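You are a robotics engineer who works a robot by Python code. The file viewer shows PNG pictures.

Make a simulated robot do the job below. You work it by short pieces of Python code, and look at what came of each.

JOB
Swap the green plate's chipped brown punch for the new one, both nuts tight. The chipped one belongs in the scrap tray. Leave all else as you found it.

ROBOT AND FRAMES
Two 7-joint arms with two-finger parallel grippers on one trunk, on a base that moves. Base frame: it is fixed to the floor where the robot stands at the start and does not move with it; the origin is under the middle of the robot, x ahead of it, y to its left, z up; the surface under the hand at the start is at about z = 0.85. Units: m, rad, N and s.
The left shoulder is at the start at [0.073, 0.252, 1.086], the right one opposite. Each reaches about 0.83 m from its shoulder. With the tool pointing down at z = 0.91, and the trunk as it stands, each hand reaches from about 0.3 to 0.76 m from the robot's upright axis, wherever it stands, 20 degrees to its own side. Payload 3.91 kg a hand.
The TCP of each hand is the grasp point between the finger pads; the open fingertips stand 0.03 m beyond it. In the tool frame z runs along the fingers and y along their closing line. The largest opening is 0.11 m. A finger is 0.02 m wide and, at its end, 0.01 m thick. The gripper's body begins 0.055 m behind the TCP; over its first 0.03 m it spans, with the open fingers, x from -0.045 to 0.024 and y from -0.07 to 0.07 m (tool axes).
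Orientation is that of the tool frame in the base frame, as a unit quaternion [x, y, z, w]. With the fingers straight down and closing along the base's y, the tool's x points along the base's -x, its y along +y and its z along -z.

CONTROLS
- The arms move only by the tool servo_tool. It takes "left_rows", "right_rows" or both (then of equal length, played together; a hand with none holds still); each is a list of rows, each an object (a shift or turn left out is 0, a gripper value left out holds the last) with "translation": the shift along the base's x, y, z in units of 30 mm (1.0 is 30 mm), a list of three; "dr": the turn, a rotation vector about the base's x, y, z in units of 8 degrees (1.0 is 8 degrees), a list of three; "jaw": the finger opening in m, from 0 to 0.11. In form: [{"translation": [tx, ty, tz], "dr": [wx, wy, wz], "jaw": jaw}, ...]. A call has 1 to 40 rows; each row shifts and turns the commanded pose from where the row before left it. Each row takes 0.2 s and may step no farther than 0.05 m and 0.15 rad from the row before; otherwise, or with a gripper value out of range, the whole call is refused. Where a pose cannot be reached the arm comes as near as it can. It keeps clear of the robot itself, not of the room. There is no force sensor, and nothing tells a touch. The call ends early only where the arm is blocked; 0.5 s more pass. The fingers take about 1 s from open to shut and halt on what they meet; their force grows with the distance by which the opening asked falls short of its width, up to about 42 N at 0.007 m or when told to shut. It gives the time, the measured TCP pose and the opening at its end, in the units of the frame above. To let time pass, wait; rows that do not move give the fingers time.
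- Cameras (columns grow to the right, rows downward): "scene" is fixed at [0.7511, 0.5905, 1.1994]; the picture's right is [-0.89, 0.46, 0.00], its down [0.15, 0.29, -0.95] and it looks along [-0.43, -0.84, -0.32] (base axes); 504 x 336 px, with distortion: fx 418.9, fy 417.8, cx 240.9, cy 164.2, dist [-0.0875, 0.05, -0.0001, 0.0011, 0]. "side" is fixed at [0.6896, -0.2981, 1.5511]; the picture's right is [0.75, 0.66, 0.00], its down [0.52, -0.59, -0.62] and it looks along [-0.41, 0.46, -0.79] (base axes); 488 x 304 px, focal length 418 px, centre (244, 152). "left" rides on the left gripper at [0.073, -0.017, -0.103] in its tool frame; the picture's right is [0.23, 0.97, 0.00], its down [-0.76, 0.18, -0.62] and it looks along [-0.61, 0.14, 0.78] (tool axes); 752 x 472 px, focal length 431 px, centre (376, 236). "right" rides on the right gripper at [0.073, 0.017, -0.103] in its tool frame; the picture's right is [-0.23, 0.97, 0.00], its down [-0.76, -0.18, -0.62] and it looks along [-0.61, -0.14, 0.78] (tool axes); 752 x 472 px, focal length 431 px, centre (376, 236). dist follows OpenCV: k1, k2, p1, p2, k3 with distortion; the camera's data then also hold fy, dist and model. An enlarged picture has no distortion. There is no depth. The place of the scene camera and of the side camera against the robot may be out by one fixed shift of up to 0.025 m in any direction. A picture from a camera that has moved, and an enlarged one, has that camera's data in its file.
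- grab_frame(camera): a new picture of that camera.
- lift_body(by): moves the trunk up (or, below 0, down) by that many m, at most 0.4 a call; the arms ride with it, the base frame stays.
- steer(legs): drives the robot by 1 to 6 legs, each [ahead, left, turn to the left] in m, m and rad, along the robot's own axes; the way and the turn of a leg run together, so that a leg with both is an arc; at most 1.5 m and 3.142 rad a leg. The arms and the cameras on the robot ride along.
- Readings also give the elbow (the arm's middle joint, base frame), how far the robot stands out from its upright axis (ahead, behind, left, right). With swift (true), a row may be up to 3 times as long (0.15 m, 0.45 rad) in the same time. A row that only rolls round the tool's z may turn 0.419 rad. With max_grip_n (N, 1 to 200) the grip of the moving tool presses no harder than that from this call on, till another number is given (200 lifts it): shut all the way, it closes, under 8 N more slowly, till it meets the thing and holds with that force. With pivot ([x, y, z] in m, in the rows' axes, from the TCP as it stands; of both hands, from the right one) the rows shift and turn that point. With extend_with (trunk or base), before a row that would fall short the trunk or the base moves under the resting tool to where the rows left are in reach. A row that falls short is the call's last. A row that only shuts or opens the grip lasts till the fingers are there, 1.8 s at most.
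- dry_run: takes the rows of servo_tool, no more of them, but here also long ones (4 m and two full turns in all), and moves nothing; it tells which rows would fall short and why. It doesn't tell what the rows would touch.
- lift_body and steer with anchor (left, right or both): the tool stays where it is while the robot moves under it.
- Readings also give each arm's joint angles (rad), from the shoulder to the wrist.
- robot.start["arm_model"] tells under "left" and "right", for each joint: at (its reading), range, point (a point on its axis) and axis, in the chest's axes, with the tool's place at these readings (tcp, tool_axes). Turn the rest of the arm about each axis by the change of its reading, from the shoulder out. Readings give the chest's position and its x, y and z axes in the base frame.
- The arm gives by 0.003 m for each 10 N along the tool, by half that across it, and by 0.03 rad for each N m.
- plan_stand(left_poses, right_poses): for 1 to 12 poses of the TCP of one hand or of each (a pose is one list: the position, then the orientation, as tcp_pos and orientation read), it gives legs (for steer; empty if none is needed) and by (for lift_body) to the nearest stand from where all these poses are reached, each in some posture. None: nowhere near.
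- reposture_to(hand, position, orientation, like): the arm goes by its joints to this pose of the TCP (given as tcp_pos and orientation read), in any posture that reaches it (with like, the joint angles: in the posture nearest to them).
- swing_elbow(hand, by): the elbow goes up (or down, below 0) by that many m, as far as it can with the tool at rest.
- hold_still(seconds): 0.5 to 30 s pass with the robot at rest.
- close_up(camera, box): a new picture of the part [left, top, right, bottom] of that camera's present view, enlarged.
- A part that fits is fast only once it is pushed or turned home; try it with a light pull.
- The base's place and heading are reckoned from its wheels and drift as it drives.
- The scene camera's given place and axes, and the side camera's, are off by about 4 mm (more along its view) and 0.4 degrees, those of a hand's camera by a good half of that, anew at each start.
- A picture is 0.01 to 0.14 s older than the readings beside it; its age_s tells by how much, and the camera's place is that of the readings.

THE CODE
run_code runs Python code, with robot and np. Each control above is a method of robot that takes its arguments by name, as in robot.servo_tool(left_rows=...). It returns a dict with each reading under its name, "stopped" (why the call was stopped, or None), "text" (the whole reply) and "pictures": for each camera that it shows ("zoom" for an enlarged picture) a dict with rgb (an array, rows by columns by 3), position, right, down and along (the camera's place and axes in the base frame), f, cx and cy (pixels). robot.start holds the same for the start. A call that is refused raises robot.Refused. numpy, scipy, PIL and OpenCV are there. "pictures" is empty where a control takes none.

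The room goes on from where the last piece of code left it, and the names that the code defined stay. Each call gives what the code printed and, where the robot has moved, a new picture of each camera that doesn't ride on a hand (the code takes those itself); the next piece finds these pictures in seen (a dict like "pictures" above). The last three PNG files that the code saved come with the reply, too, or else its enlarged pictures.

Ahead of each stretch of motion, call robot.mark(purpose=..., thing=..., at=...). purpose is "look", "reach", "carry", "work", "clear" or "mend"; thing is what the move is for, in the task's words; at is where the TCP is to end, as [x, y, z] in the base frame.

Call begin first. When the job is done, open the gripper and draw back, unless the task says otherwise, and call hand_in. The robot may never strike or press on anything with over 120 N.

Request:
begin()

```text
The code runs in /workdir/runs/start0.
time: 0.0
left_tcp_pos: [0.3883, 0.1897, 1.0609]
left_orientation: [-0.001, 1.0, 0.0, 0.0]
left_opening: 0.1101
left_joint angles: [2.149, 0.75, -1.047, 2.138, 1.916, -2.011, 1.475]
left_elbow: [0.3333, 0.4616, 1.1134]
right_tcp_pos: [0.5751, -0.1827, 1.0411]
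right_orientation: [0.0, 1.0, 0.001, 0.0]
right_opening: 0.1101
right_joint angles: [2.126, 0.489, -1.141, 1.407, -1.63, 2.005, -2.234]
right_elbow: [0.3806, -0.382, 1.1046]
trunk travel left (down, up): [-0.35, 0.164]
robot x, y, heading: [0.0016, -0.0011, 0.002]
stands out: [0.627, 0.306, 0.536, 0.463]
chest position: [0.056, -0.0003, 1.0959]
chest axes: [[0.8595, 0.0, -0.5112], [0.0, 1.0, 0.0], [0.5112, 0.0, 0.8595]]
at 0 s; pictures: scene, side
```

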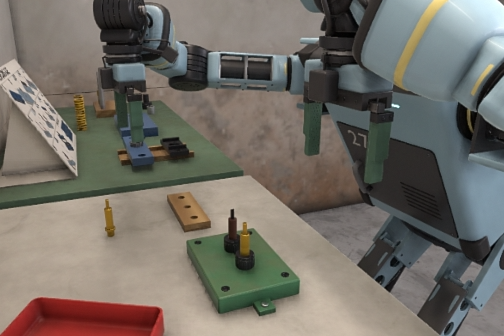

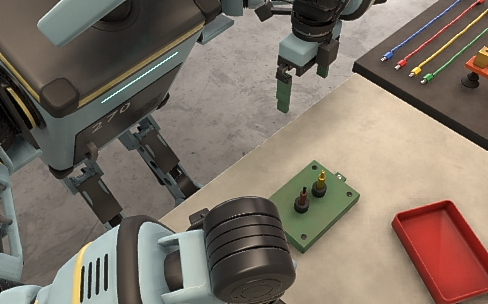

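```python
from PIL import Image
import cv2, json
def save(p,name,scale=1):
    im=Image.fromarray(p['rgb'])
    if scale!=1: im=im.resize((int(im.width*scale),int(im.height*scale)),Image.LANCZOS)
    im.save(name)
print(robot.start.keys())
print(robot.start['arm_model'])
L0=robot.grab_frame(camera='left'); R0=robot.grab_frame(camera='right')
print(L0['text'])
print(L0['pictures'].keys())
for k,v in L0['pictures']['left'].items():
    if k!='rgb': print(k,v)
save(L0['pictures']['left'],'l0.png');save(R0['pictures']['right'],'r0.png')
z=robot.close_up(camera='scene',box=[160,180,320,320])
save(z['pictures']['zoom'],'z0.png')
for k,v in z['pictures']['zoom'].items():
    if k!='rgb': print(k,v)
print(z['pictures']['zoom']['rgb'].shape)
```

```text
dict_keys(['stopped', 'text', 'time', 'left_tcp_pos', 'left_orientation', 'left_opening', 'left_joint angles', 'left_elbow', 'right_tcp_pos', 'right_orientation', 'right_opening', 'right_joint angles', 'right_elbow', 'trunk travel left (down, up)', 'robot x, y, heading', 'stands out', 'chest position', 'chest axes', 'pictures', 'arm_model'])
{'left': {'at': [2.1485, 0.75084, -1.04737, 2.13803, 1.9169, -2.0101, 1.47445], 'range': [[-1.15192, 2.96706], [-0.40143, 2.56563], [-2.56563, 2.56563], [0.03491, 2.51327], [-2.86234, 2.86234], [-2.00713, 2.00713], [-3.00197, 3.00197]], 'point': [[0.02, 0.182, 0.0], [0.02, 0.252, 0.0], [0.0811, 0.3201, 0.0399], [0.2305, 0.4601, 0.1551], [0.2356, 0.3786, 0.2176], [0.206, 0.1905, 0.3034], [0.2341, 0.1904, 0.2561]], 'axis': [[0.0, -1.0, 0.0], [-0.5461, 0.0, 0.8377], [-0.6124, -0.6823, -0.3993], [0.7587, -0.3655, -0.5392], [0.1419, 0.9006, -0.4108], [-0.8555, -0.0973, -0.5087], [-0.5111, 0.0004, 0.8595]], 'slides': [False, False, False, False, False, False, False], 'tcp': [0.3031, 0.1904, 0.1401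], 'tool_axes': [[-0.8595, -0.001, -0.5111], [-0.0007, 1.0, -0.0008], [0.5111, -0.0004, -0.8595]]}, 'right': {'at': [2.12599, 0.48852, -1.14197, 1.40656, -1.63014, 2.00469, -2.23332], 'range': [[-1.15192, 2.96706], [-0.40143, 2.56563], [-2.56563, 2.56563], [0.03491, 2.51327], [-2.86234, 2.86234], [-2.00713, 2.00713], [-3.00197, 3.00197]], 'point': [[0.02, -0.182, 0.0], [0.02, -0.252, 0.0], [0.0949, -0.2989, 0.0465], [0.274, -0.3841, 0.1722], [0.3215, -0.3316, 0.2467], [0.3768, -0.1821, 0.3818], [0.4049, -0.1821, 0.3346]], 'axis': [[0.0, -1.0, 0.0], [0.5271, 0.0, -0.8498], [0.7504, -0.4693, 0.4654], [-0.6452, -0.3672, 0.67], [0.2643, 0.7155, 0.6467], [-0.6774, 0.615, -0.4036], [0.5118, -0.0002, -0.8591]], 'slides': [False, False, False, False, False, False, False], 'tcp': [0.474, -0.1821, 0.2186], 'tool_axes': [[-0.8591, 0.0, -0.5118], [0.0, 1.0, -0.0002], [0.5118, -0.0002, -0.8591]]}}
taken
dict_keys(['left'])
position [0.3163 0.1745 1.1639]
right [-2.290e-01  9.734e-01 -7.000e-04]
down [0.7593 0.179  0.6256]
along [ 0.6091  0.1428 -0.7801]
f 431.0
cx 376.0
cy 236.0
age_s 0.117
position [0.7511 0.5905 1.1994]
right [-0.8887  0.4585  0.    ]
down [ 0.1471  0.2851 -0.9471]
along [-0.4343 -0.8417 -0.3209]
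f 973.7
cx 254.3
cy -36.9
age_s 0.111
(332, 504, 3)
at 0 s; pictures: l0.png, r0.png, z0.png
```

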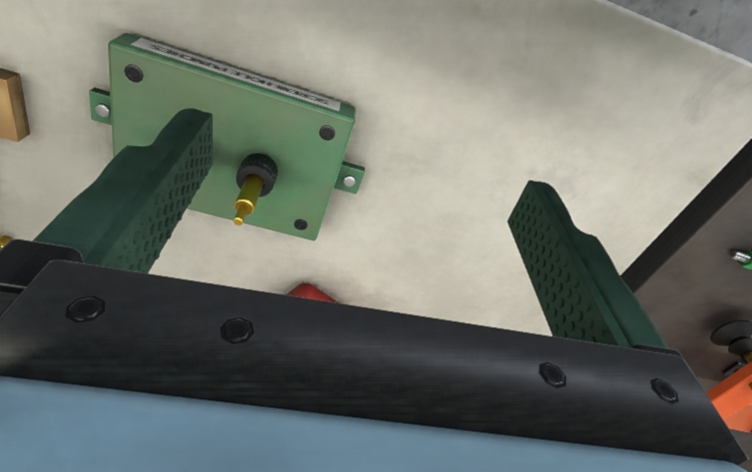

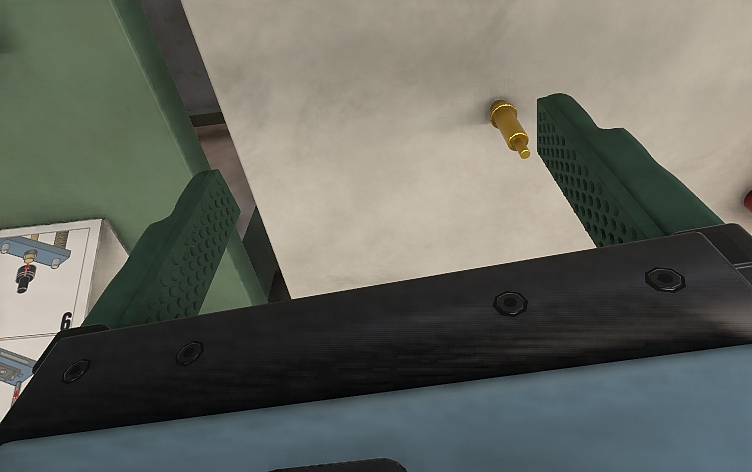

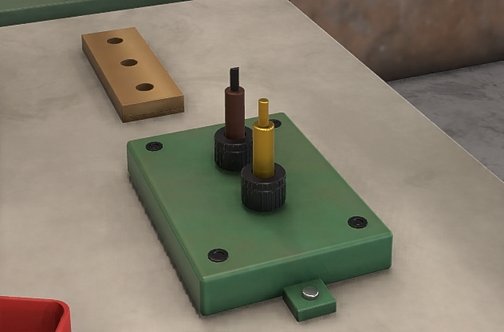

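```python
def zoom(cam,box,name,scale=1):
    z=robot.close_up(camera=cam,box=box)['pictures']['zoom']
    save(z,name,scale); return z
zs1=zoom('scene',[205,200,275,280],'a.png',2)
zl1=zoom('left',[110,20,370,130],'b.png',1.5)
zs2=zoom('scene',[75,185,145,245],'c.png',2)
```

```text
at 0 s; pictures: a.png, b.png, c.png
```

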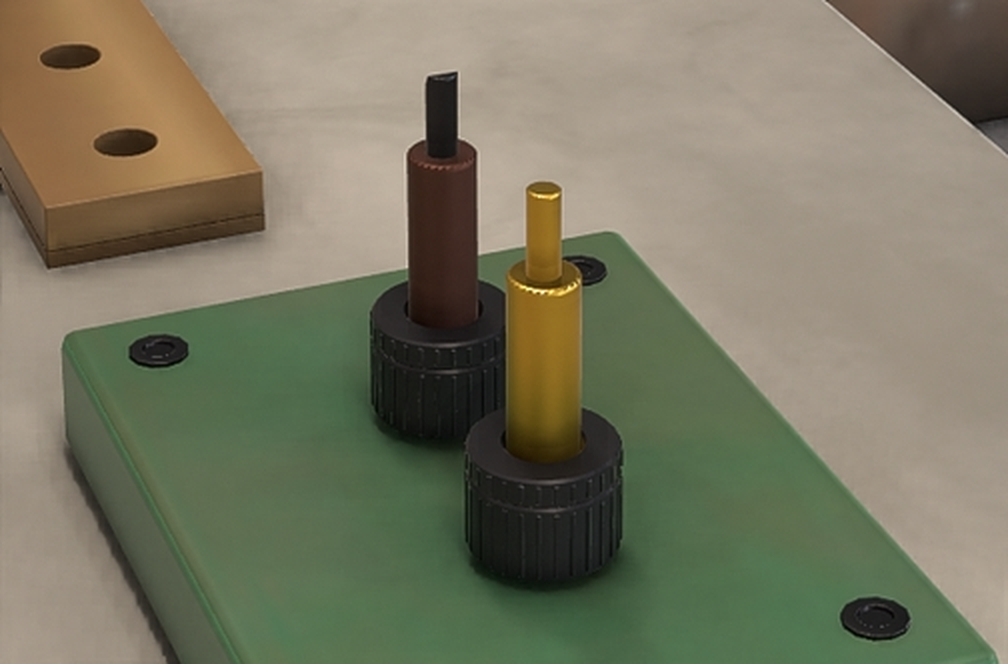

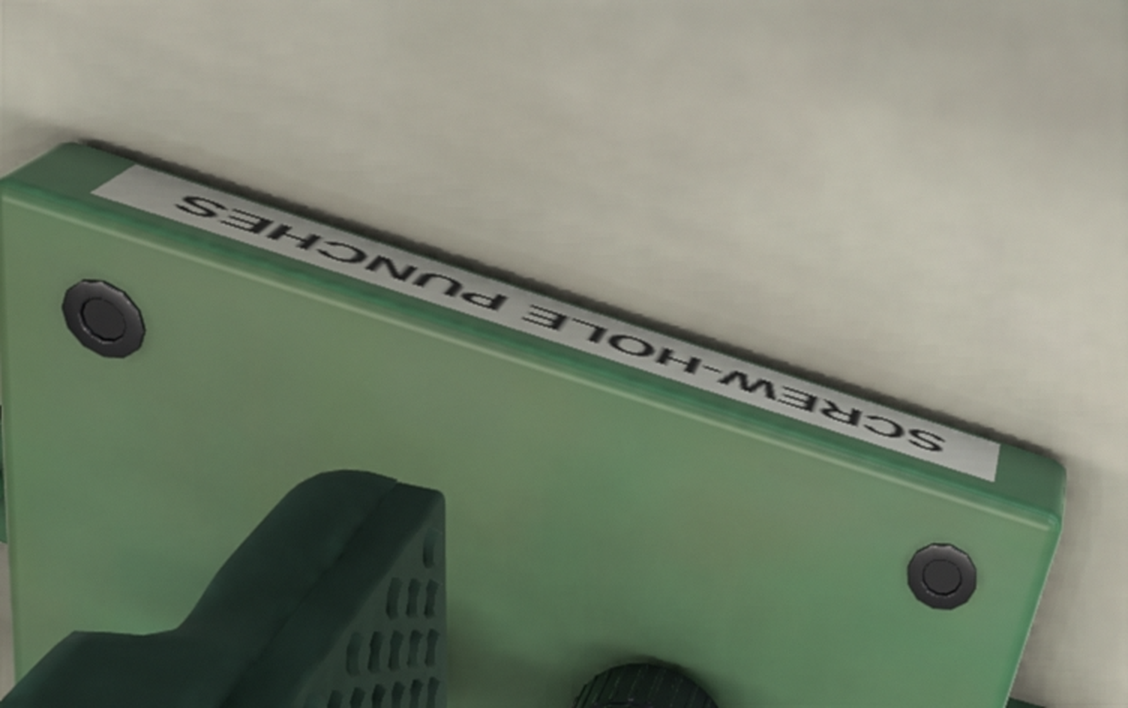

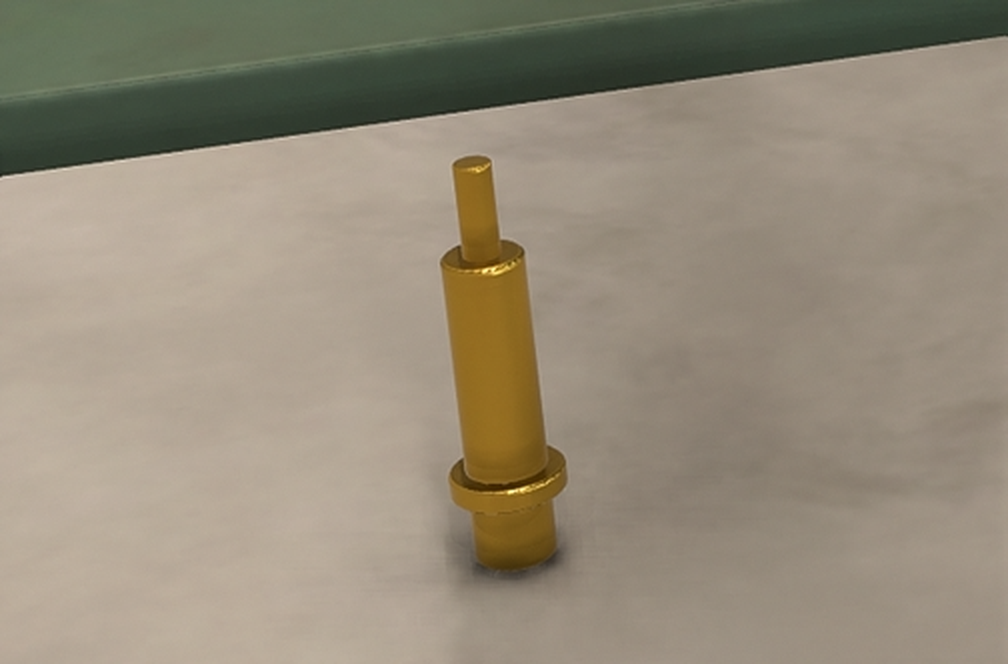

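```python
zs3=zoom('scene',[0,50,220,190],'a.png',2)
zd1=zoom('side',[265,150,365,255],'b.png',2)
zr1=zoom('right',[460,85,570,170],'c.png',1.5)
```

```text
at 0 s; pictures: a.png, b.png, c.png
```

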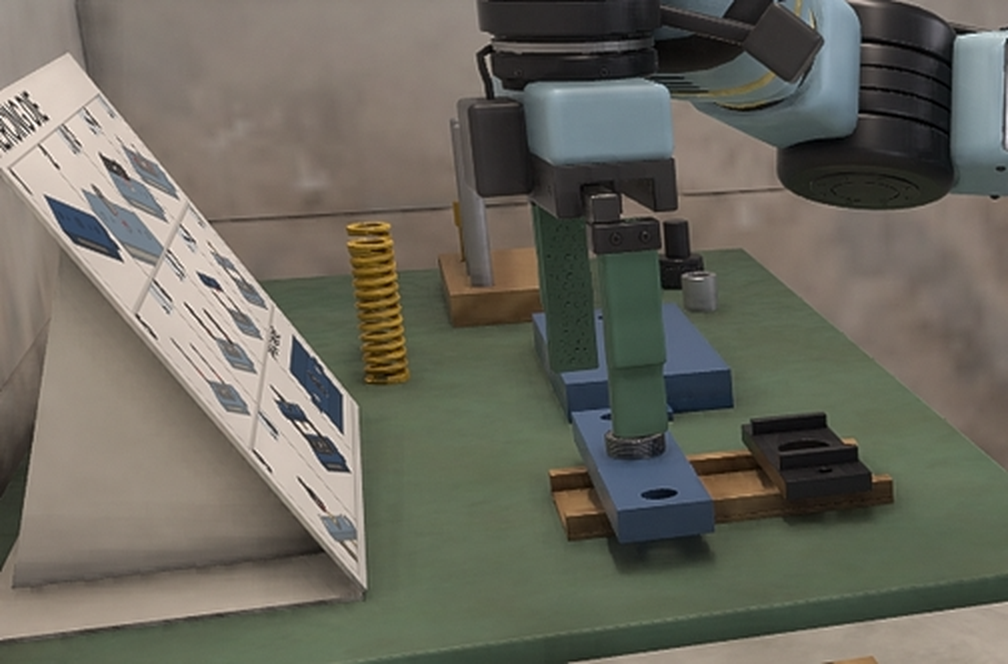

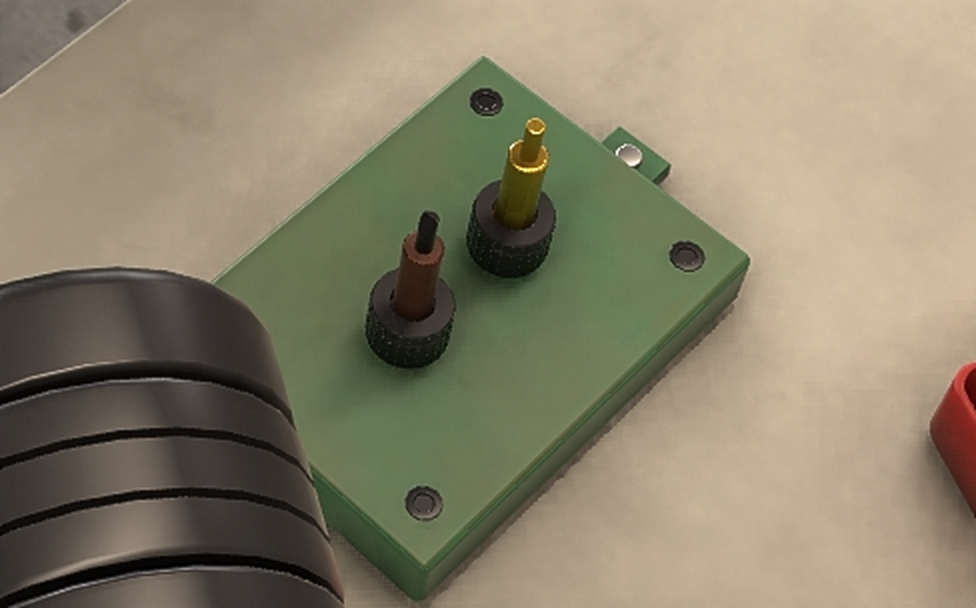

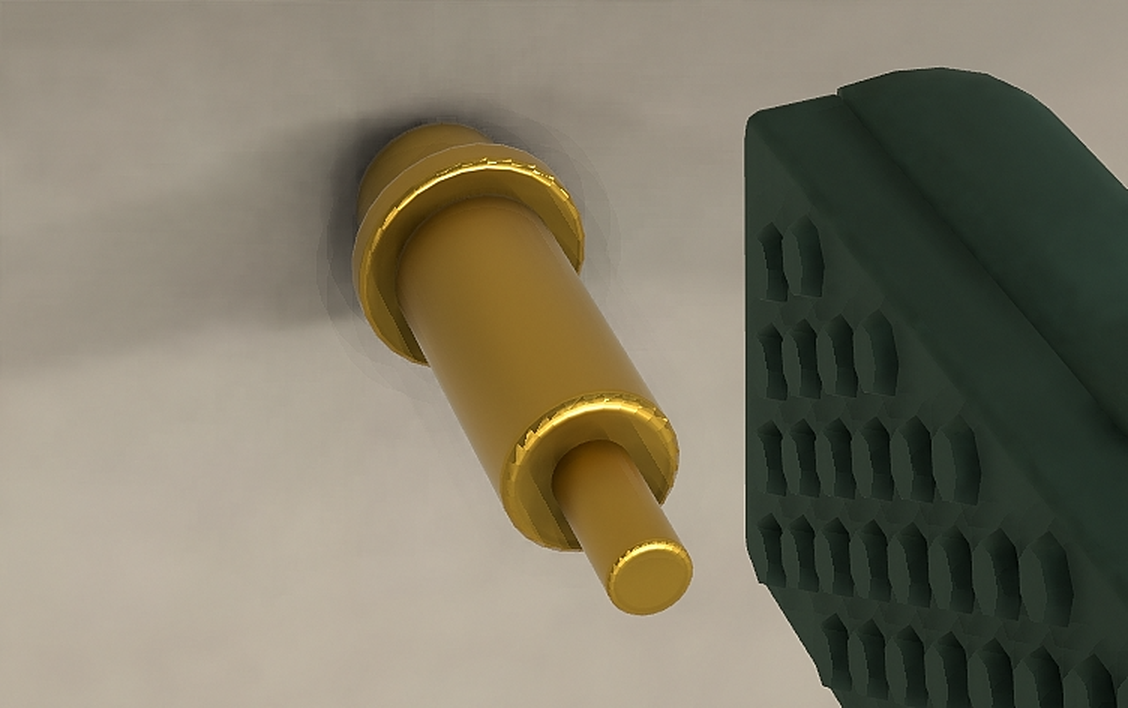

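```python
def ray(p,u,v):
    d=np.array(p['along'])+np.array(p['right'])*(u-p['cx'])/p['f']+np.array(p['down'])*(v-p['cy'])/p['f']
    return np.array(p['position'],float), d/np.linalg.norm(d)
def proj(p,X):
    d=np.array(X)-np.array(p['position'])
    z=d@np.array(p['along'])
    return np.array([p['cx']+p['f']*(d@np.array(p['right']))/z, p['cy']+p['f']*(d@np.array(p['down']))/z])
def tri(rays):
    A=np.zeros((3,3));b=np.zeros(3)
    for o,d in rays:
        M=np.eye(3)-np.outer(d,d);A+=M;b+=M@o
    X=np.linalg.solve(A,b)
    return X,[float(np.linalg.norm(np.cross(X-o,d))) for o,d in rays]
def onz(p,u,v,z):
    o,d=ray(p,u,v); return o+d*(z-o[2])/d[2]
zS=zoom('scene',[180,200,310,320],'a.png',2)
zD=zoom('side',[265,150,365,255],'b.png',2)
zL=zoom('left',[80,20,380,250],'c.png',1.5)
for z in (zS,zD,zL): print({k:v for k,v in z.items() if k!='rgb'}, z['rgb'].shape)
```

```text
{'position': array([0.7511, 0.5905, 1.1994]), 'right': array([-0.8887,  0.4585,  0.    ]), 'down': array([ 0.1471,  0.2851, -0.9471]), 'along': array([-0.4343, -0.8417, -0.3209]), 'f': 1134.6, 'cx': 240.9, 'cy': -97.3, 'age_s': 0.111} (332, 504, 3)
{'position': array([ 0.6896, -0.2981,  1.5511]), 'right': array([0.7521, 0.6591, 0.    ]), 'down': array([ 0.5191, -0.5923, -0.6162]), 'along': array([-0.4061,  0.4634, -0.7876]), 'f': 1209.1, 'cx': 38.4, 'cy': 5.8, 'age_s': 0.113} (304, 488, 3)
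{'position': array([0.3163, 0.1745, 1.1639]), 'right': array([-2.290e-01,  9.734e-01, -7.000e-04]), 'down': array([0.7593, 0.179 , 0.6256]), 'along': array([ 0.6091,  0.1428, -0.7801]), 'f': 884.5, 'cx': 675.6, 'cy': 443.3, 'age_s': 0.117} (472, 752, 3)
at 0 s; pictures: a.png, b.png, c.png
```

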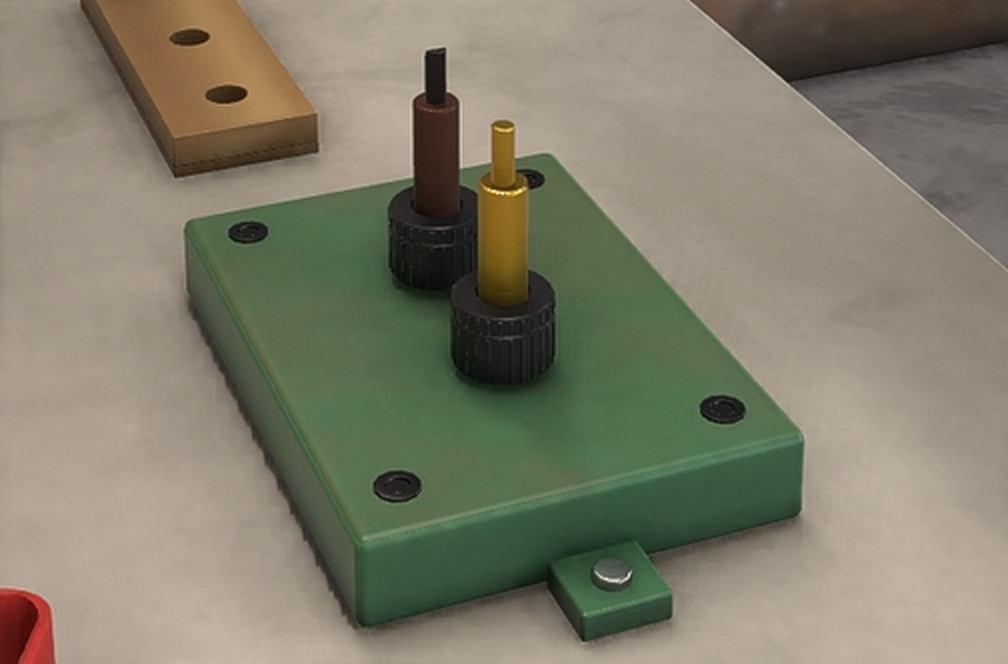

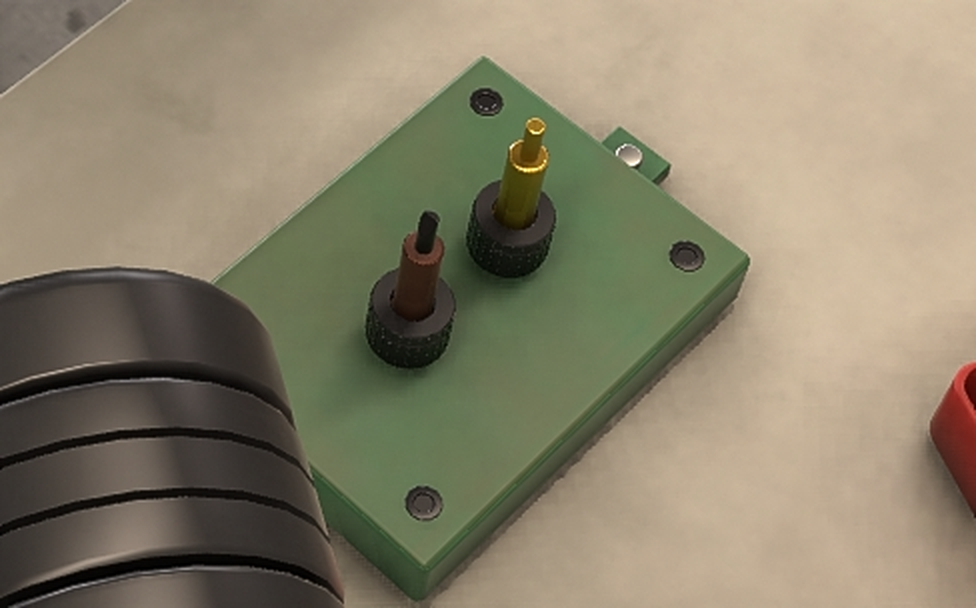

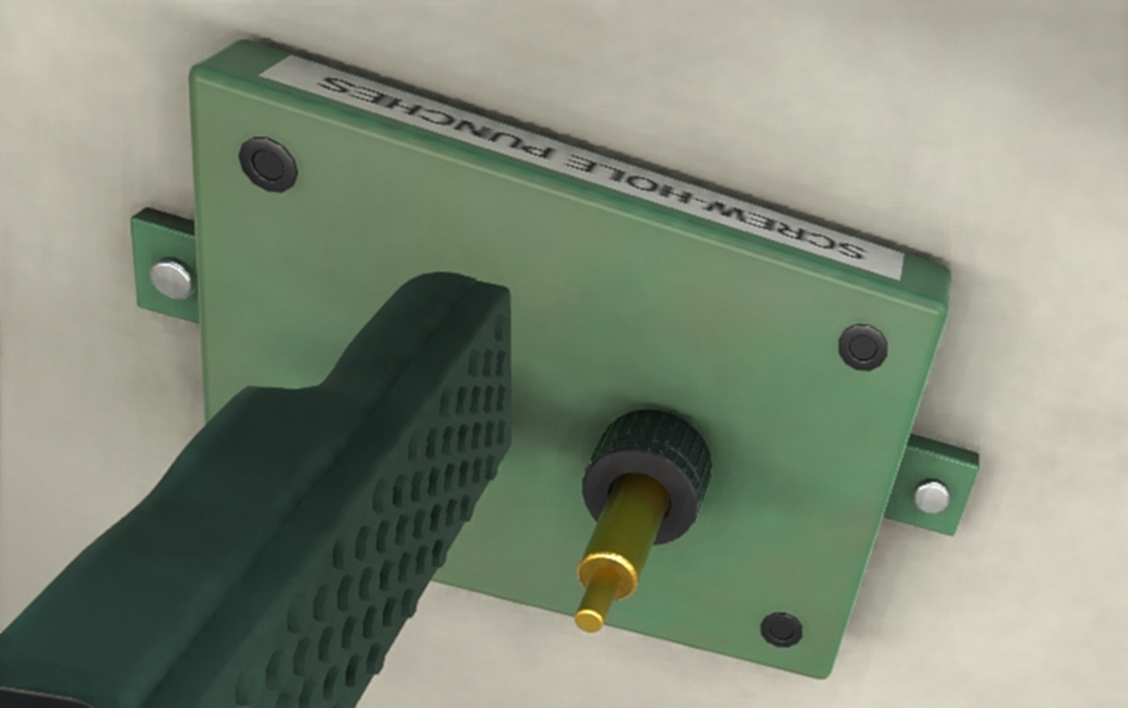

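```python
from scipy.optimize import least_squares
from scipy.spatial.transform import Rotation as Rot
obs={
'NL':[('S',zS,722/2,408/2),('D',zD,486/2,101/2),('L',zL,863/1.5,346/1.5)],
'FL':[('S',zS,397/2,485/2),('D',zD,686/2,256/2),('L',zL,781/1.5,629/1.5)],
'FR':[('S',zS,248/2,231/2),('D',zD,423/2,502/2)],
'NR':[('S',zS,527/2,178/2),('L',zL,268/1.5,163/1.5)],
'tabL':[('S',zS,612/2,570/2),('D',zD,629/2,155/2),('L',zL,932/1.5,497/1.5)],
'ytip':[('S',zS,503/2,125/2),('D',zD,535/2,126/2),('L',zL,589/1.5,621/1.5)],
'ysh':[('S',zS,503.5/2,182/2),('D',zD,528/2,155/2),('L',zL,609/1.5,577/1.5)],
'ynut':[('S',zS,503.5/2,293/2),('D',zD,514/2,213/2),('L',zL,642/1.5,496/1.5)],
'bsh':[('S',zS,436/2,99/2),('D',zD,424/2,247/2)],
'bnut':[('S',zS,437/2,207/2),('D',zD,413/2,303/2)],
'ntip':[('S',zs2,472/2,163/2),('R',zr1,650/1.5,578/1.5)],
'nsh':[('S',zs2,483/2,256/2),('R',zr1,591/1.5,474/1.5)],
'nfl':[('S',zs2,507/2,470/2),('R',zr1,470/1.5,265/1.5)],
}
for k,v in obs.items():
    X,e=tri([ray(p,u,w) for c,p,u,w in v]); print(k,X.round(4),np.round(e,4))
def adj(p,dp,dr):
    q=dict(p);R=Rot.from_rotvec(dr).as_matrix()
    q['position']=np.array(p['position'])+dp
    for k in('right','down','along'): q[k]=R@np.array(p[k])
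    return q
names=list(obs)
def unpack(x):
    sh=x[:3]; cams={c:(x[3+6*i:6+6*i]+(sh if c in 'SD' else 0),x[6+6*i:9+6*i]) for i,c in enumerate('SDLR')}
    return sh,cams,x[27:].reshape(-1,3)
def res(x):
    sh,cams,P=unpack(x); r=list(sh/0.014)
    for i,c in enumerate('SDLR'):
        s=(0.003,0.005) if c in 'SD' else (0.0015,0.003)
        r+=list(x[3+6*i:6+6*i]/s[0])+list(x[6+6*i:9+6*i]/s[1])
    for n,X in zip(names,P):
        for c,p,u,w in obs[n]:
            r+=list((proj(adj(p,*cams[c]),X)-[u,w])/0.7)
    I={n:i for i,n in enumerate(names)}
    for a,b in (('NL','FL'),('NL','FR'),('NL','NR'),('ytip','ytip'),('ysh','bsh')): r.append((P[I[a],2]-P[I[b],2])/0.0003)
    for a,b in (('ytip','ysh'),('ytip','ynut'),('bsh','bnut'),('ntip','nsh'),('ntip','nfl')): r+=list((P[I[a],:2]-P[I[b],:2])/0.0003)
    return np.array(r)
x0=np.concatenate([np.zeros(27)]+[tri([ray(p,u,w) for c,p,u,w in obs[n]])[0] for n in names])
s=least_squares(res,x0);sh,cams,P=unpack(s.x)
print('cost',s.cost,sh,cams)
cov=np.linalg.inv(s.jac.T@s.jac);sd=np.sqrt(np.diag(cov))[27:].reshape(-1,3)
for n,X,e in zip(names,P,sd):print(n,X.round(4),e.round(4))
```

```text
NL [0.4656 0.1712 0.8627] [0.002  0.0034 0.0026]
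FL [0.5546 0.1624 0.8637] [0.0015 0.0022 0.0012]
FR [0.5423 0.0314 0.8654] [0.0021 0.0021]
NR [0.4492 0.0353 0.8632] [0.0005 0.0005]
tabL [0.513  0.1965 0.8468] [0.0018 0.0026 0.0019]
ytip [0.5065 0.1251 0.9336] [0.0017 0.0024 0.0013]
ysh [0.5064 0.1255 0.9173] [0.0017 0.0025 0.0014]
ynut [0.5061 0.1254 0.8839] [0.0019 0.0031 0.0019]
bsh [0.5025 0.0763 0.9187] [0.0024 0.0024]
bnut [0.5026 0.0766 0.8852] [0.0023 0.0023]
ntip [ 0.6504 -0.105   0.907 ] [0.0046 0.0046]
nsh [ 0.6501 -0.1052  0.8906] [0.0048 0.0048]
nfl [ 0.6496 -0.1058  0.8521] [0.0051 0.0051]
cost 7.6248381999023636 [-0.0141271  -0.00094292  0.00774317] {'S': (array([-0.01503123, -0.00326114,  0.00711141]), array([ 0.00225071, -0.00138995,  0.00374422])), 'D': (array([-0.01387167,  0.001332  ,  0.00873049]), array([ 0.0003713 ,  0.00264213, -0.0026282 ])), 'L': (array([-0.00147783,  0.00054867, -0.00049321]), array([ 0.00242906,  0.00092908, -0.00188367])), 'R': (array([ 0.00164   , -0.00053784,  0.00040432]), array([ 0.00024542, -0.00230022, -0.00068359]))}
NL [0.4552 0.1722 0.8743] [0.0014 0.0017 0.0023]
FL [0.5425 0.1636 0.8742] [0.0016 0.0018 0.0023]
FR [0.5295 0.0329 0.8743] [0.0016 0.0018 0.0023]
NR [0.4421 0.0416 0.8744] [0.0014 0.0019 0.0024]
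tabL [0.5017 0.1969 0.8582] [0.0015 0.0018 0.0024]
ytip [0.4948 0.1274 0.9434] [0.0015 0.0017 0.002 ]
ysh [0.4949 0.1276 0.9274] [0.0015 0.0017 0.0021]
ynut [0.4948 0.1275 0.8944] [0.0015 0.0017 0.0022]
bsh [0.49   0.0778 0.9275] [0.0015 0.0018 0.0021]
bnut [0.49   0.0778 0.8942] [0.0015 0.0018 0.0022]
ntip [ 0.6427 -0.1067  0.9156] [0.0019 0.0016 0.0021]
nsh [ 0.6426 -0.1067  0.8993] [0.0019 0.0016 0.0021]
nfl [ 0.6426 -0.1069  0.861 ] [0.0019 0.0017 0.0023]
at 0 s; pictures: none, as the robot has not moved
```

```python
CS=cams['S'];CD=cams['D']
zT=zoom('side',[370,185,488,304],'a.png',2)
zT2=zoom('scene',[0,270,180,336],'b.png',2)
zF=zoom('scene',[290,60,410,200],'c.png',2)
```

```text
at 0 s; pictures: a.png, b.png, c.png
```

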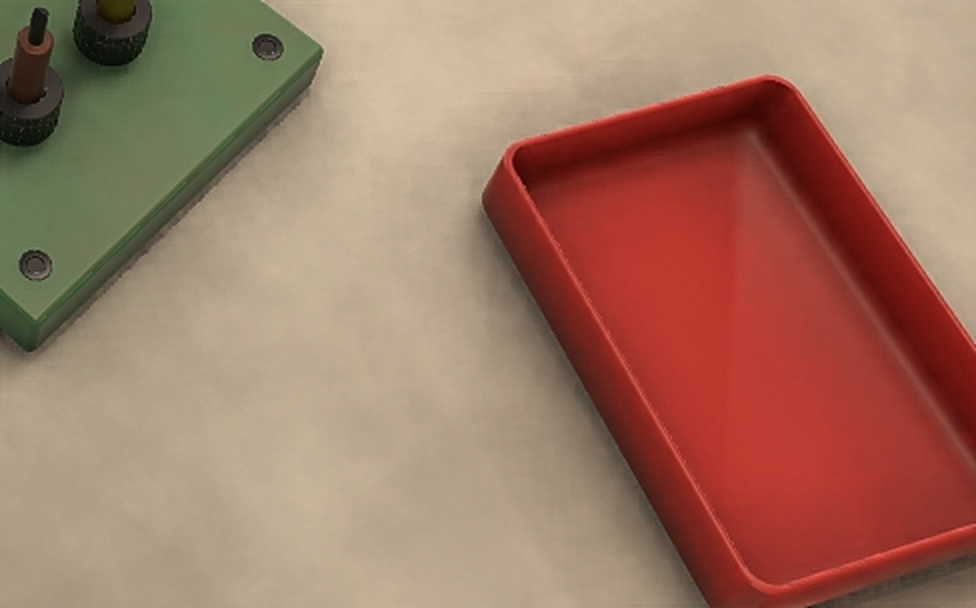

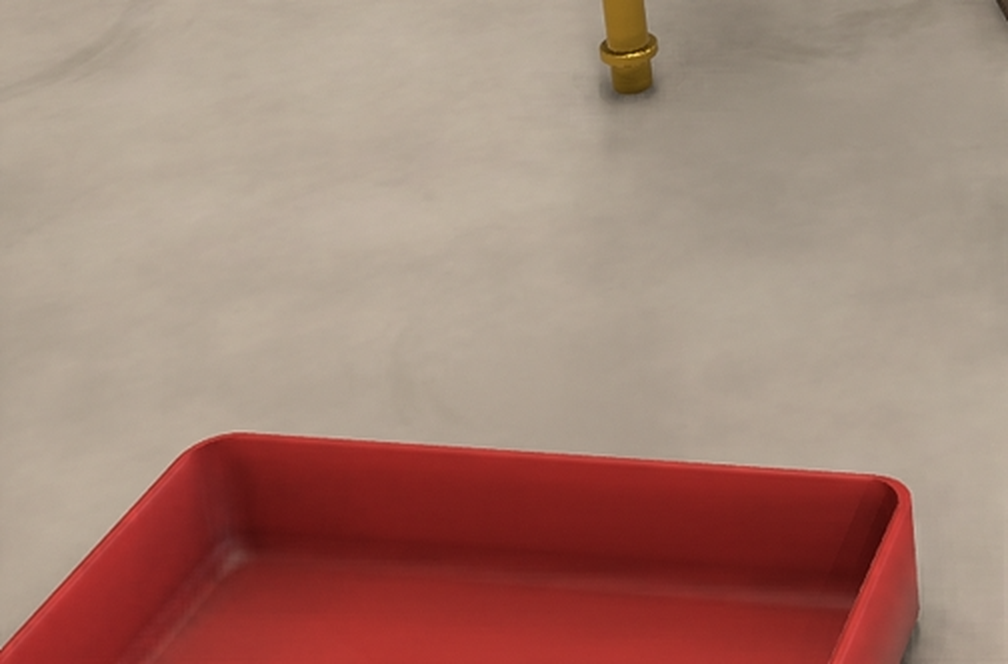

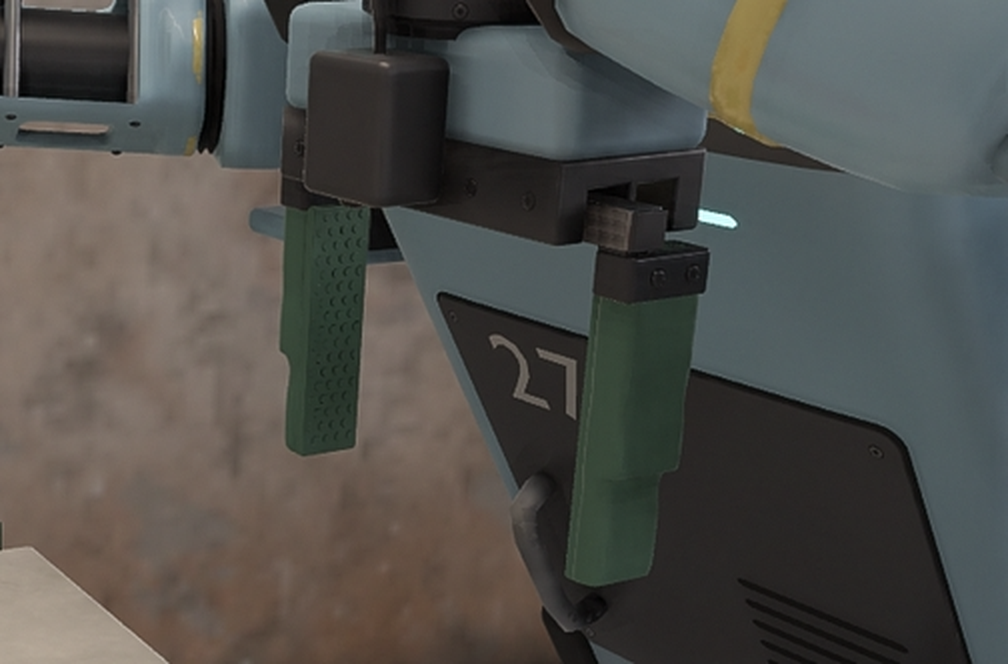

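```python
aT=adj(zT,*CD);aT2=adj(zT2,*CS)
print(tri([ray(aT,505/2,148/2),ray(aT2,905/2,482/2)]))
print(tri([ray(aT,760/2,595/2),ray(aT2,205/2,438/2)]))
for uv in ((505,148),(780,76),(760,595)): print(onz(aT,uv[0]/2,uv[1]/2,0.876))
st=robot.start
def pose(r,h): return np.array(r[h+'_tcp_pos']),Rot.from_quat(r[h+'_orientation'])
from PIL import ImageDraw
def overlay(p,pts,name,scale=2,lines=()):
    im=Image.fromarray(p['rgb']).resize((int(p['rgb'].shape[1]*scale),int(p['rgb'].shape[0]*scale)),Image.LANCZOS);d=ImageDraw.Draw(im)
    for X in pts:
        u,v=proj(p,X)*scale; d.line([u-4,v,u+4,v],fill=(255,0,0));d.line([u,v-4,u,v+4],fill=(255,0,0))
    for L in lines:
        d.line([tuple(proj(p,X)*scale) for X in L],fill=(0,255,255))
    im.save(name)
def fingerpts(r,h):
    p,R=pose(r,h);o=r[h+'_opening']/2
    return [p+R.apply([sx*0.01,sy*(o+t),0.03]) for sx in(-1,1) for sy in (-1,1) for t in (0,0.01)]
overlay(adj(zF,*CS),fingerpts(st,'left'),'a.png')
overlay(L0['pictures']['left'],fingerpts(st,'left'),'b.png',1.5)
overlay(R0['pictures']['right'],fingerpts(st,'right'),'c.png',1.5)
```

```text
(array([0.63275635, 0.17693483, 0.88352043]), [0.0004508361701376989, 0.0004508361701378739])
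(array([0.77071841, 0.0865473 , 0.88147872]), [0.00037580894513473544, 0.0003758089451346886])
[0.63182719 0.18230835 0.876     ]
[0.69432593 0.27727529 0.876     ]
[0.7718681  0.08966472 0.876     ]
at 0 s; pictures: a.png, b.png, c.png
```

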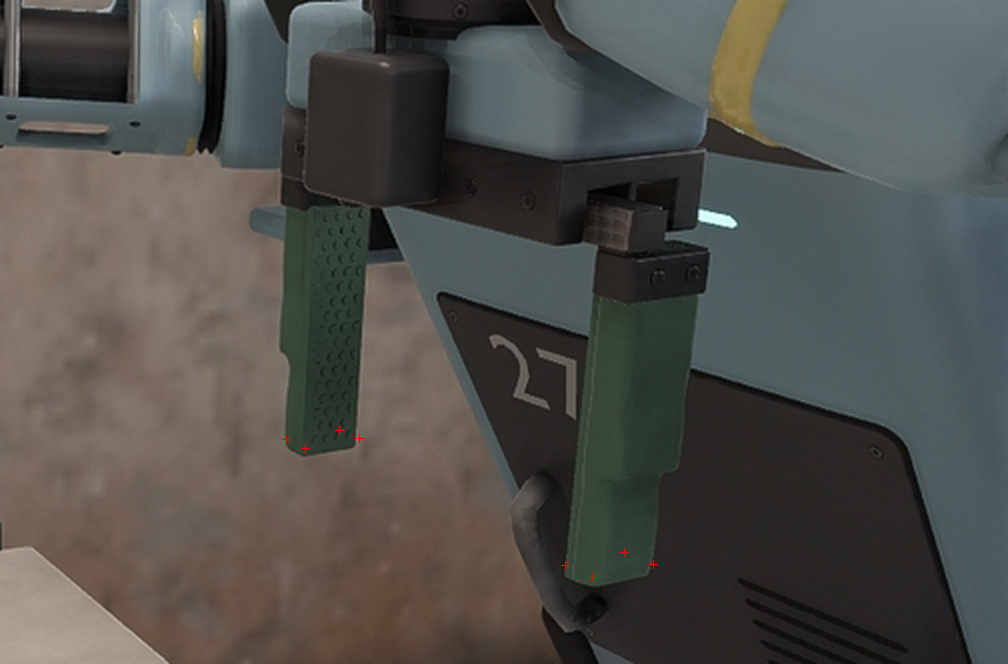

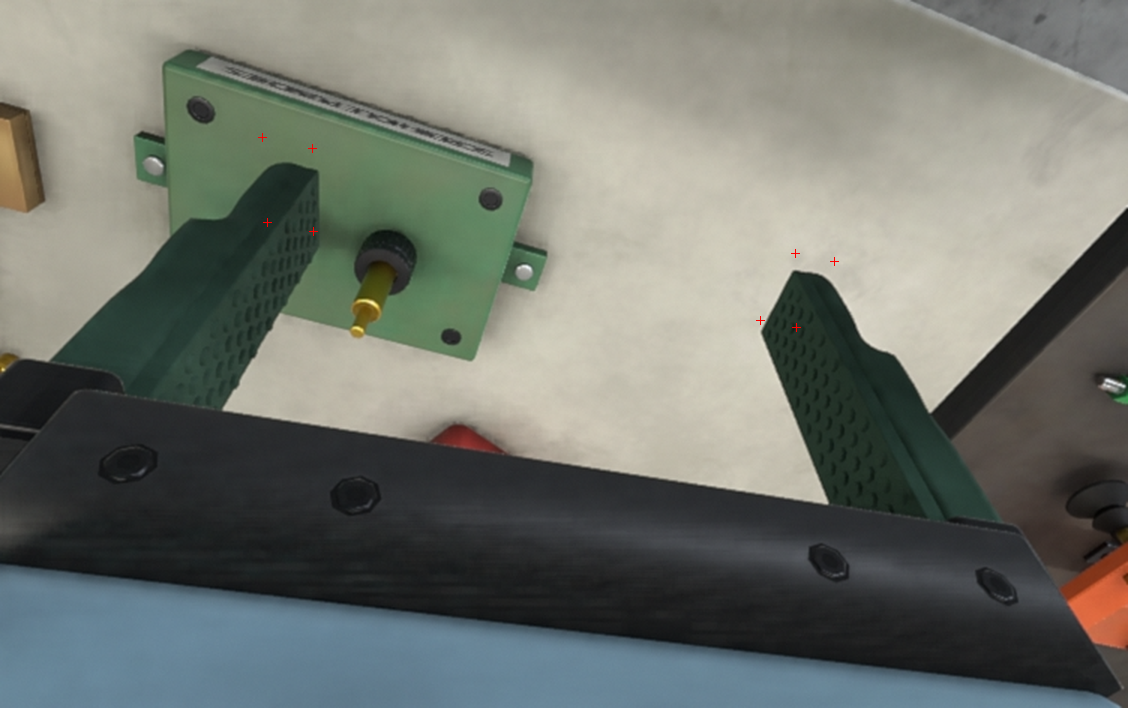

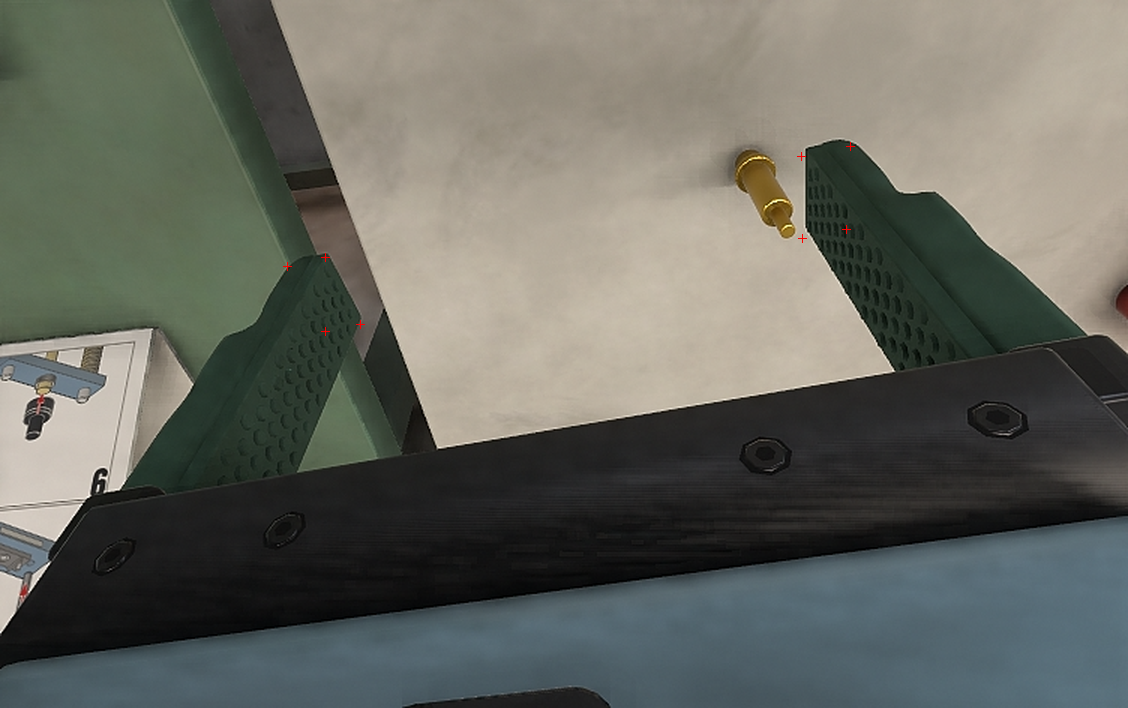

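```python
def multi(cam,boxes,name,scale=1):
    zs=[robot.close_up(camera=cam,box=b)['pictures']['zoom'] for b in boxes]
    im=np.vstack([z['rgb'] for z in zs]); im=(255*(im/255.)**0.7).astype(np.uint8)
    Image.fromarray(im).save(name); return zs
fL=multi('left',[[140,95,266,174],[470,165,596,244]],'a.png')
fR=multi('right',[[150,155,276,234],[490,85,616,164]],'b.png')
fS=multi('scene',[[290,125,402,200],[95,85,179,141]],'c.png')
```

```text
at 0 s; pictures: a.png, b.png, c.png
```

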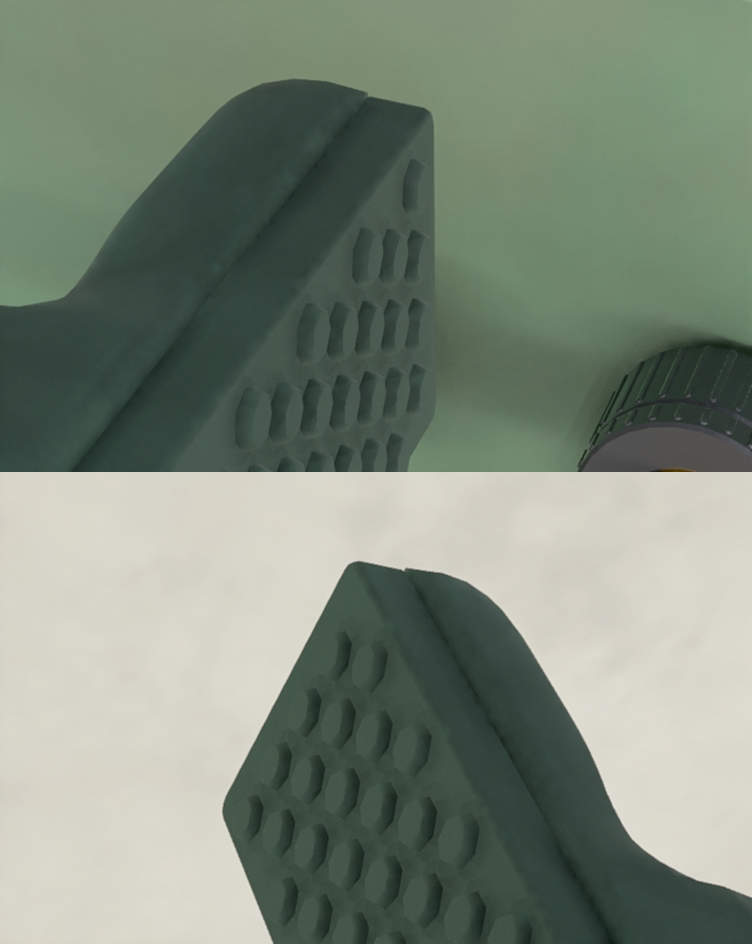

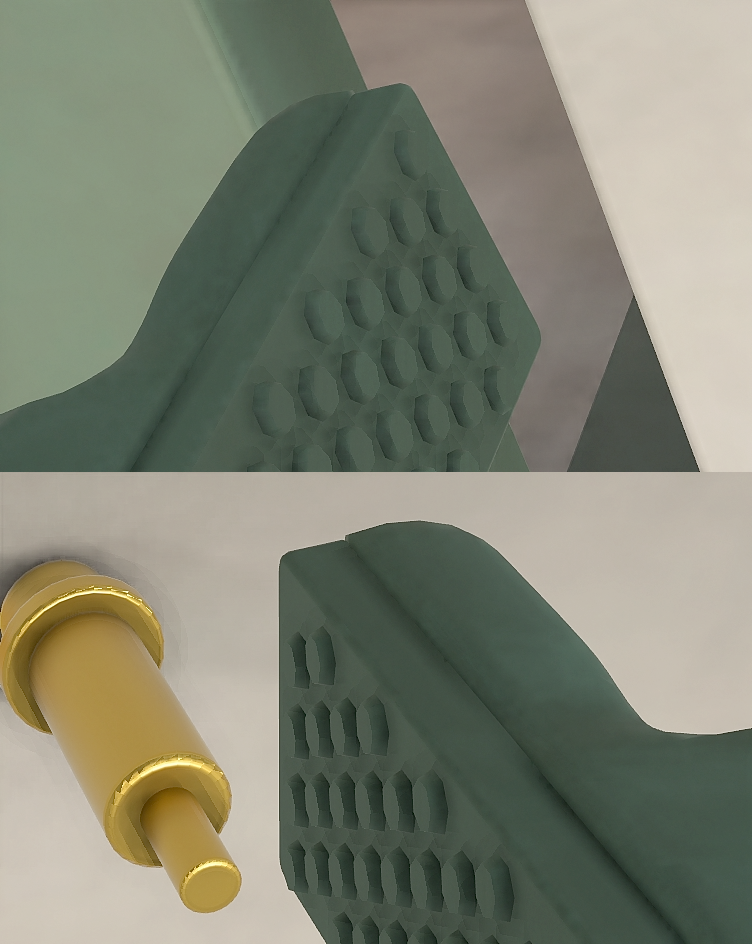

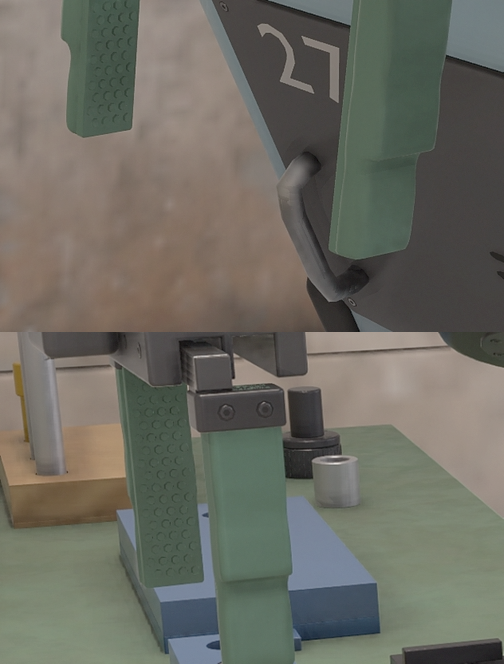

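```python
# generic bundle adjustment. obs entries: (cam, pic, u, v, sigma)
def tag(p,r,h):
    p['tp'],p['tR']=pose(r,h); return p
for p in [zL,zl1,L0['pictures']['left']]+fL: tag(p,st,'left')
for p in [zr1,R0['pictures']['right']]+fR: tag(p,st,'right')
OB={k:[(c,p,u,v,0.7) for c,p,u,v in vv] for k,vv in obs.items()}
l0=L0['pictures']['left'];r0=R0['pictures']['right']
GO=[] # gripper obs: cam,pic,u,v,sigma,hand pose,opening,feature
pl=pose(st,'left');pr=pose(st,'right')
for c,p,u,v,ps,ft in [('L',fL[0],433,109,pl,('pad',1,-1)),('L',fL[0],436,424,pl,('pad',-1,-1)),('L',fL[1],353,88,pl,('pad',1,1)),('L',fL[1],221,339,pl,('pad',-1,1)),
 ('R',fR[0],407,82,pr,('pad',1,-1)),('R',fR[0],543,337,pr,('pad',-1,-1)),('R',fR[1],279,84,pr,('pad',1,1)),('R',fR[1],279,396,pr,('pad',-1,1))]: GO.append((c,p,u,v,3,ps,0.11,ft))
for c,p,u,v,ps,ft in [('S',fS[0],81,138,pl,('pad',-1,-1)),('S',fS[0],132,129,pl,('pad',1,-1)),('S',fS[0],329,251,pl,('pad',-1,1)),('S',fS[1],143,256,pr,('pad',-1,-1)),('S',fS[1],203,249,pr,('pad',1,-1))]: GO.append((c,p,u,v,2,ps,0.11,ft))
for c,p,ps,uvs in (('L',l0,pl,[(128,464),(355,495),(829,562),(996,585)]),('R',r0,pr,[(114,556),(284,529),(765,455),(997,419)])):
    for (u,v),ft in zip(uvs,[('scr',0,-1),('scr',1,-1),('scr',1,1),('scr',0,1)]): GO.append((c,p,u/1.5,v/1.5,0.8,ps,0.11,ft))
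SAMEZ=[('NL','FL'),('NL','FR'),('NL','NR'),('ysh','bsh')]
SAMEXY=[('ytip','ysh'),('ytip','ynut'),('bsh','bnut'),('ntip','nsh'),('ntip','nfl')]
def adjc(c,p,cams):
    dp,dr=cams[c]
    if c in 'LR': return adj(p,p['tR'].apply(dp),p['tR'].apply(dr))
    return adj(p,dp,dr)
def BA(verbose=True):
    global cams,PT,GP
    names=list(OB);I={n:i for i,n in enumerate(names)}
    g0=np.array([0.0097,0.0,0.03,0.024,0.05,0.025,-0.065]);gs=np.array([0.0005,0.0004,0.0005,0.001,0.02,0.02,0.02])
    def un(x):
        sh=x[:3]; cm={c:(x[3+6*i:6+6*i]+(sh if c in 'SD' else 0),x[6+6*i:9+6*i]) for i,c in enumerate('SDLR')}
        return sh,cm,x[27:34],x[34:].reshape(-1,3)
    def res(x,show=False):
        sh,cm,g,P=un(x); r=list(sh/0.014)+list((g-g0)/gs)
        for i,c in enumerate('SDLR'):
            s=(0.003,0.005) if c in 'SD' else (0.002,0.004)
            r+=list(x[3+6*i:6+6*i]/s[0])+list(x[6+6*i:9+6*i]/s[1])
        for n,X in zip(names,P):
            for c,p,u,w,sg in OB[n]:
                e=(proj(adjc(c,p,cm),X)-[u,w]); r+=list(e/sg)
                if show and np.abs(e/sg).max()>2: print(n,c,e.round(1))
        for c,p,u,w,sg,(tp,tR),op,ft in GO:
            X=[ft[1]*g[0],ft[2]*(op/2+g[1]),g[2]] if ft[0]=='pad' else [g[3],ft[2]*g[4+ft[1]],g[6]]
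            e=proj(adjc(c,p,cm),tp+tR.apply(X))-[u,w]; r+=list(e/sg)
            if show and np.abs(e/sg).max()>2: print(ft,c,e.round(1))
        for a,b in SAMEZ: r.append((P[I[a],2]-P[I[b],2])/0.0003)
        for a,b in SAMEXY: r+=list((P[I[a],:2]-P[I[b],:2])/0.0003)
        return np.array(r)
    x0=np.concatenate([np.zeros(27),g0]+[tri([ray(p,u,w) for c,p,u,w,sg in OB[n]])[0] for n in names])
    s=least_squares(res,x0,x_scale=1e-3);sh,cams,GP,P=un(s.x);PT=dict(zip(names,P))
    if verbose:
        res(s.x,True)
        print('cost',s.cost,len(s.fun),'g',GP.round(4))
        for c in cams: print(c,cams[c][0].round(4),cams[c][1].round(4))
        sd=np.sqrt(np.diag(np.linalg.inv(s.jac.T@s.jac)))[34:].reshape(-1,3)
        for n,X,e in zip(names,P,sd):print(n,X.round(4),e.round(4))
BA()
def Q(yaw): return (Rot.from_euler('z',yaw,degrees=True)*Rot.from_quat([0,1,0,0]))
def ps(p,yaw): return list(map(float,p))+list(map(float,Q(yaw).as_quat()))
print(robot.plan_stand(left_poses=[ps([0.49,0.078,0.907],y) for y in (-150,-90,0,90,150)])['text'])
print(robot.plan_stand(right_poses=[ps([0.49,0.078,0.93],90),ps([0.69,0.18,0.91],90),ps([0.643,-0.107,0.9],90)])['text'])
print(robot.plan_stand(left_poses=[ps([0.49,0.078,0.93],90),ps([0.69,0.18,0.91],90),ps([0.643,-0.107,0.9],90)])['text'])
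```

```text
cost 16.632247829470288 154 g [ 0.0097  0.0005  0.0301  0.0232  0.0458  0.0251 -0.0633]
S [-0.0168 -0.0044  0.0101] [ 0.0024 -0.0038  0.0026]
D [-0.0161 -0.002   0.0123] [-0.0011  0.0026 -0.003 ]
L [ 0.0046 -0.0014 -0.0009] [-0.0009  0.0007  0.0041]
R [-0.0006 -0.001  -0.0012] [-0.0036 -0.0034  0.0028]
NL [0.4524 0.1694 0.8751] [0.0004 0.0003 0.0007]
FL [0.54   0.1606 0.875 ] [0.0005 0.0004 0.0008]
FR [0.527  0.0296 0.8751] [0.0005 0.0007 0.0008]
NR [0.4391 0.0385 0.8752] [0.0004 0.0005 0.0007]
tabL [0.4991 0.1941 0.8589] [0.0005 0.0004 0.0008]
ytip [0.4921 0.1246 0.9445] [0.0004 0.0003 0.0007]
ysh [0.4921 0.1247 0.9284] [0.0004 0.0003 0.0007]
ynut [0.4921 0.1246 0.8953] [0.0004 0.0004 0.0007]
bsh [0.4872 0.0747 0.9285] [0.0004 0.0005 0.0007]
bnut [0.4873 0.0747 0.8952] [0.0004 0.0005 0.0008]
ntip [ 0.641  -0.1072  0.9185] [0.0004 0.0003 0.0007]
nsh [ 0.641  -0.1071  0.9023] [0.0004 0.0003 0.0007]
nfl [ 0.641  -0.1071  0.8641] [0.0004 0.0003 0.0007]
legs: []
by: 0.0
legs: [[0.225, 0.15, 0.0]]
by: 0.0
legs: [[0.0, -0.075, 0.0], [0.0, 0.0, -0.524]]
by: 0.0
at 0 s; pictures: scene, side
```

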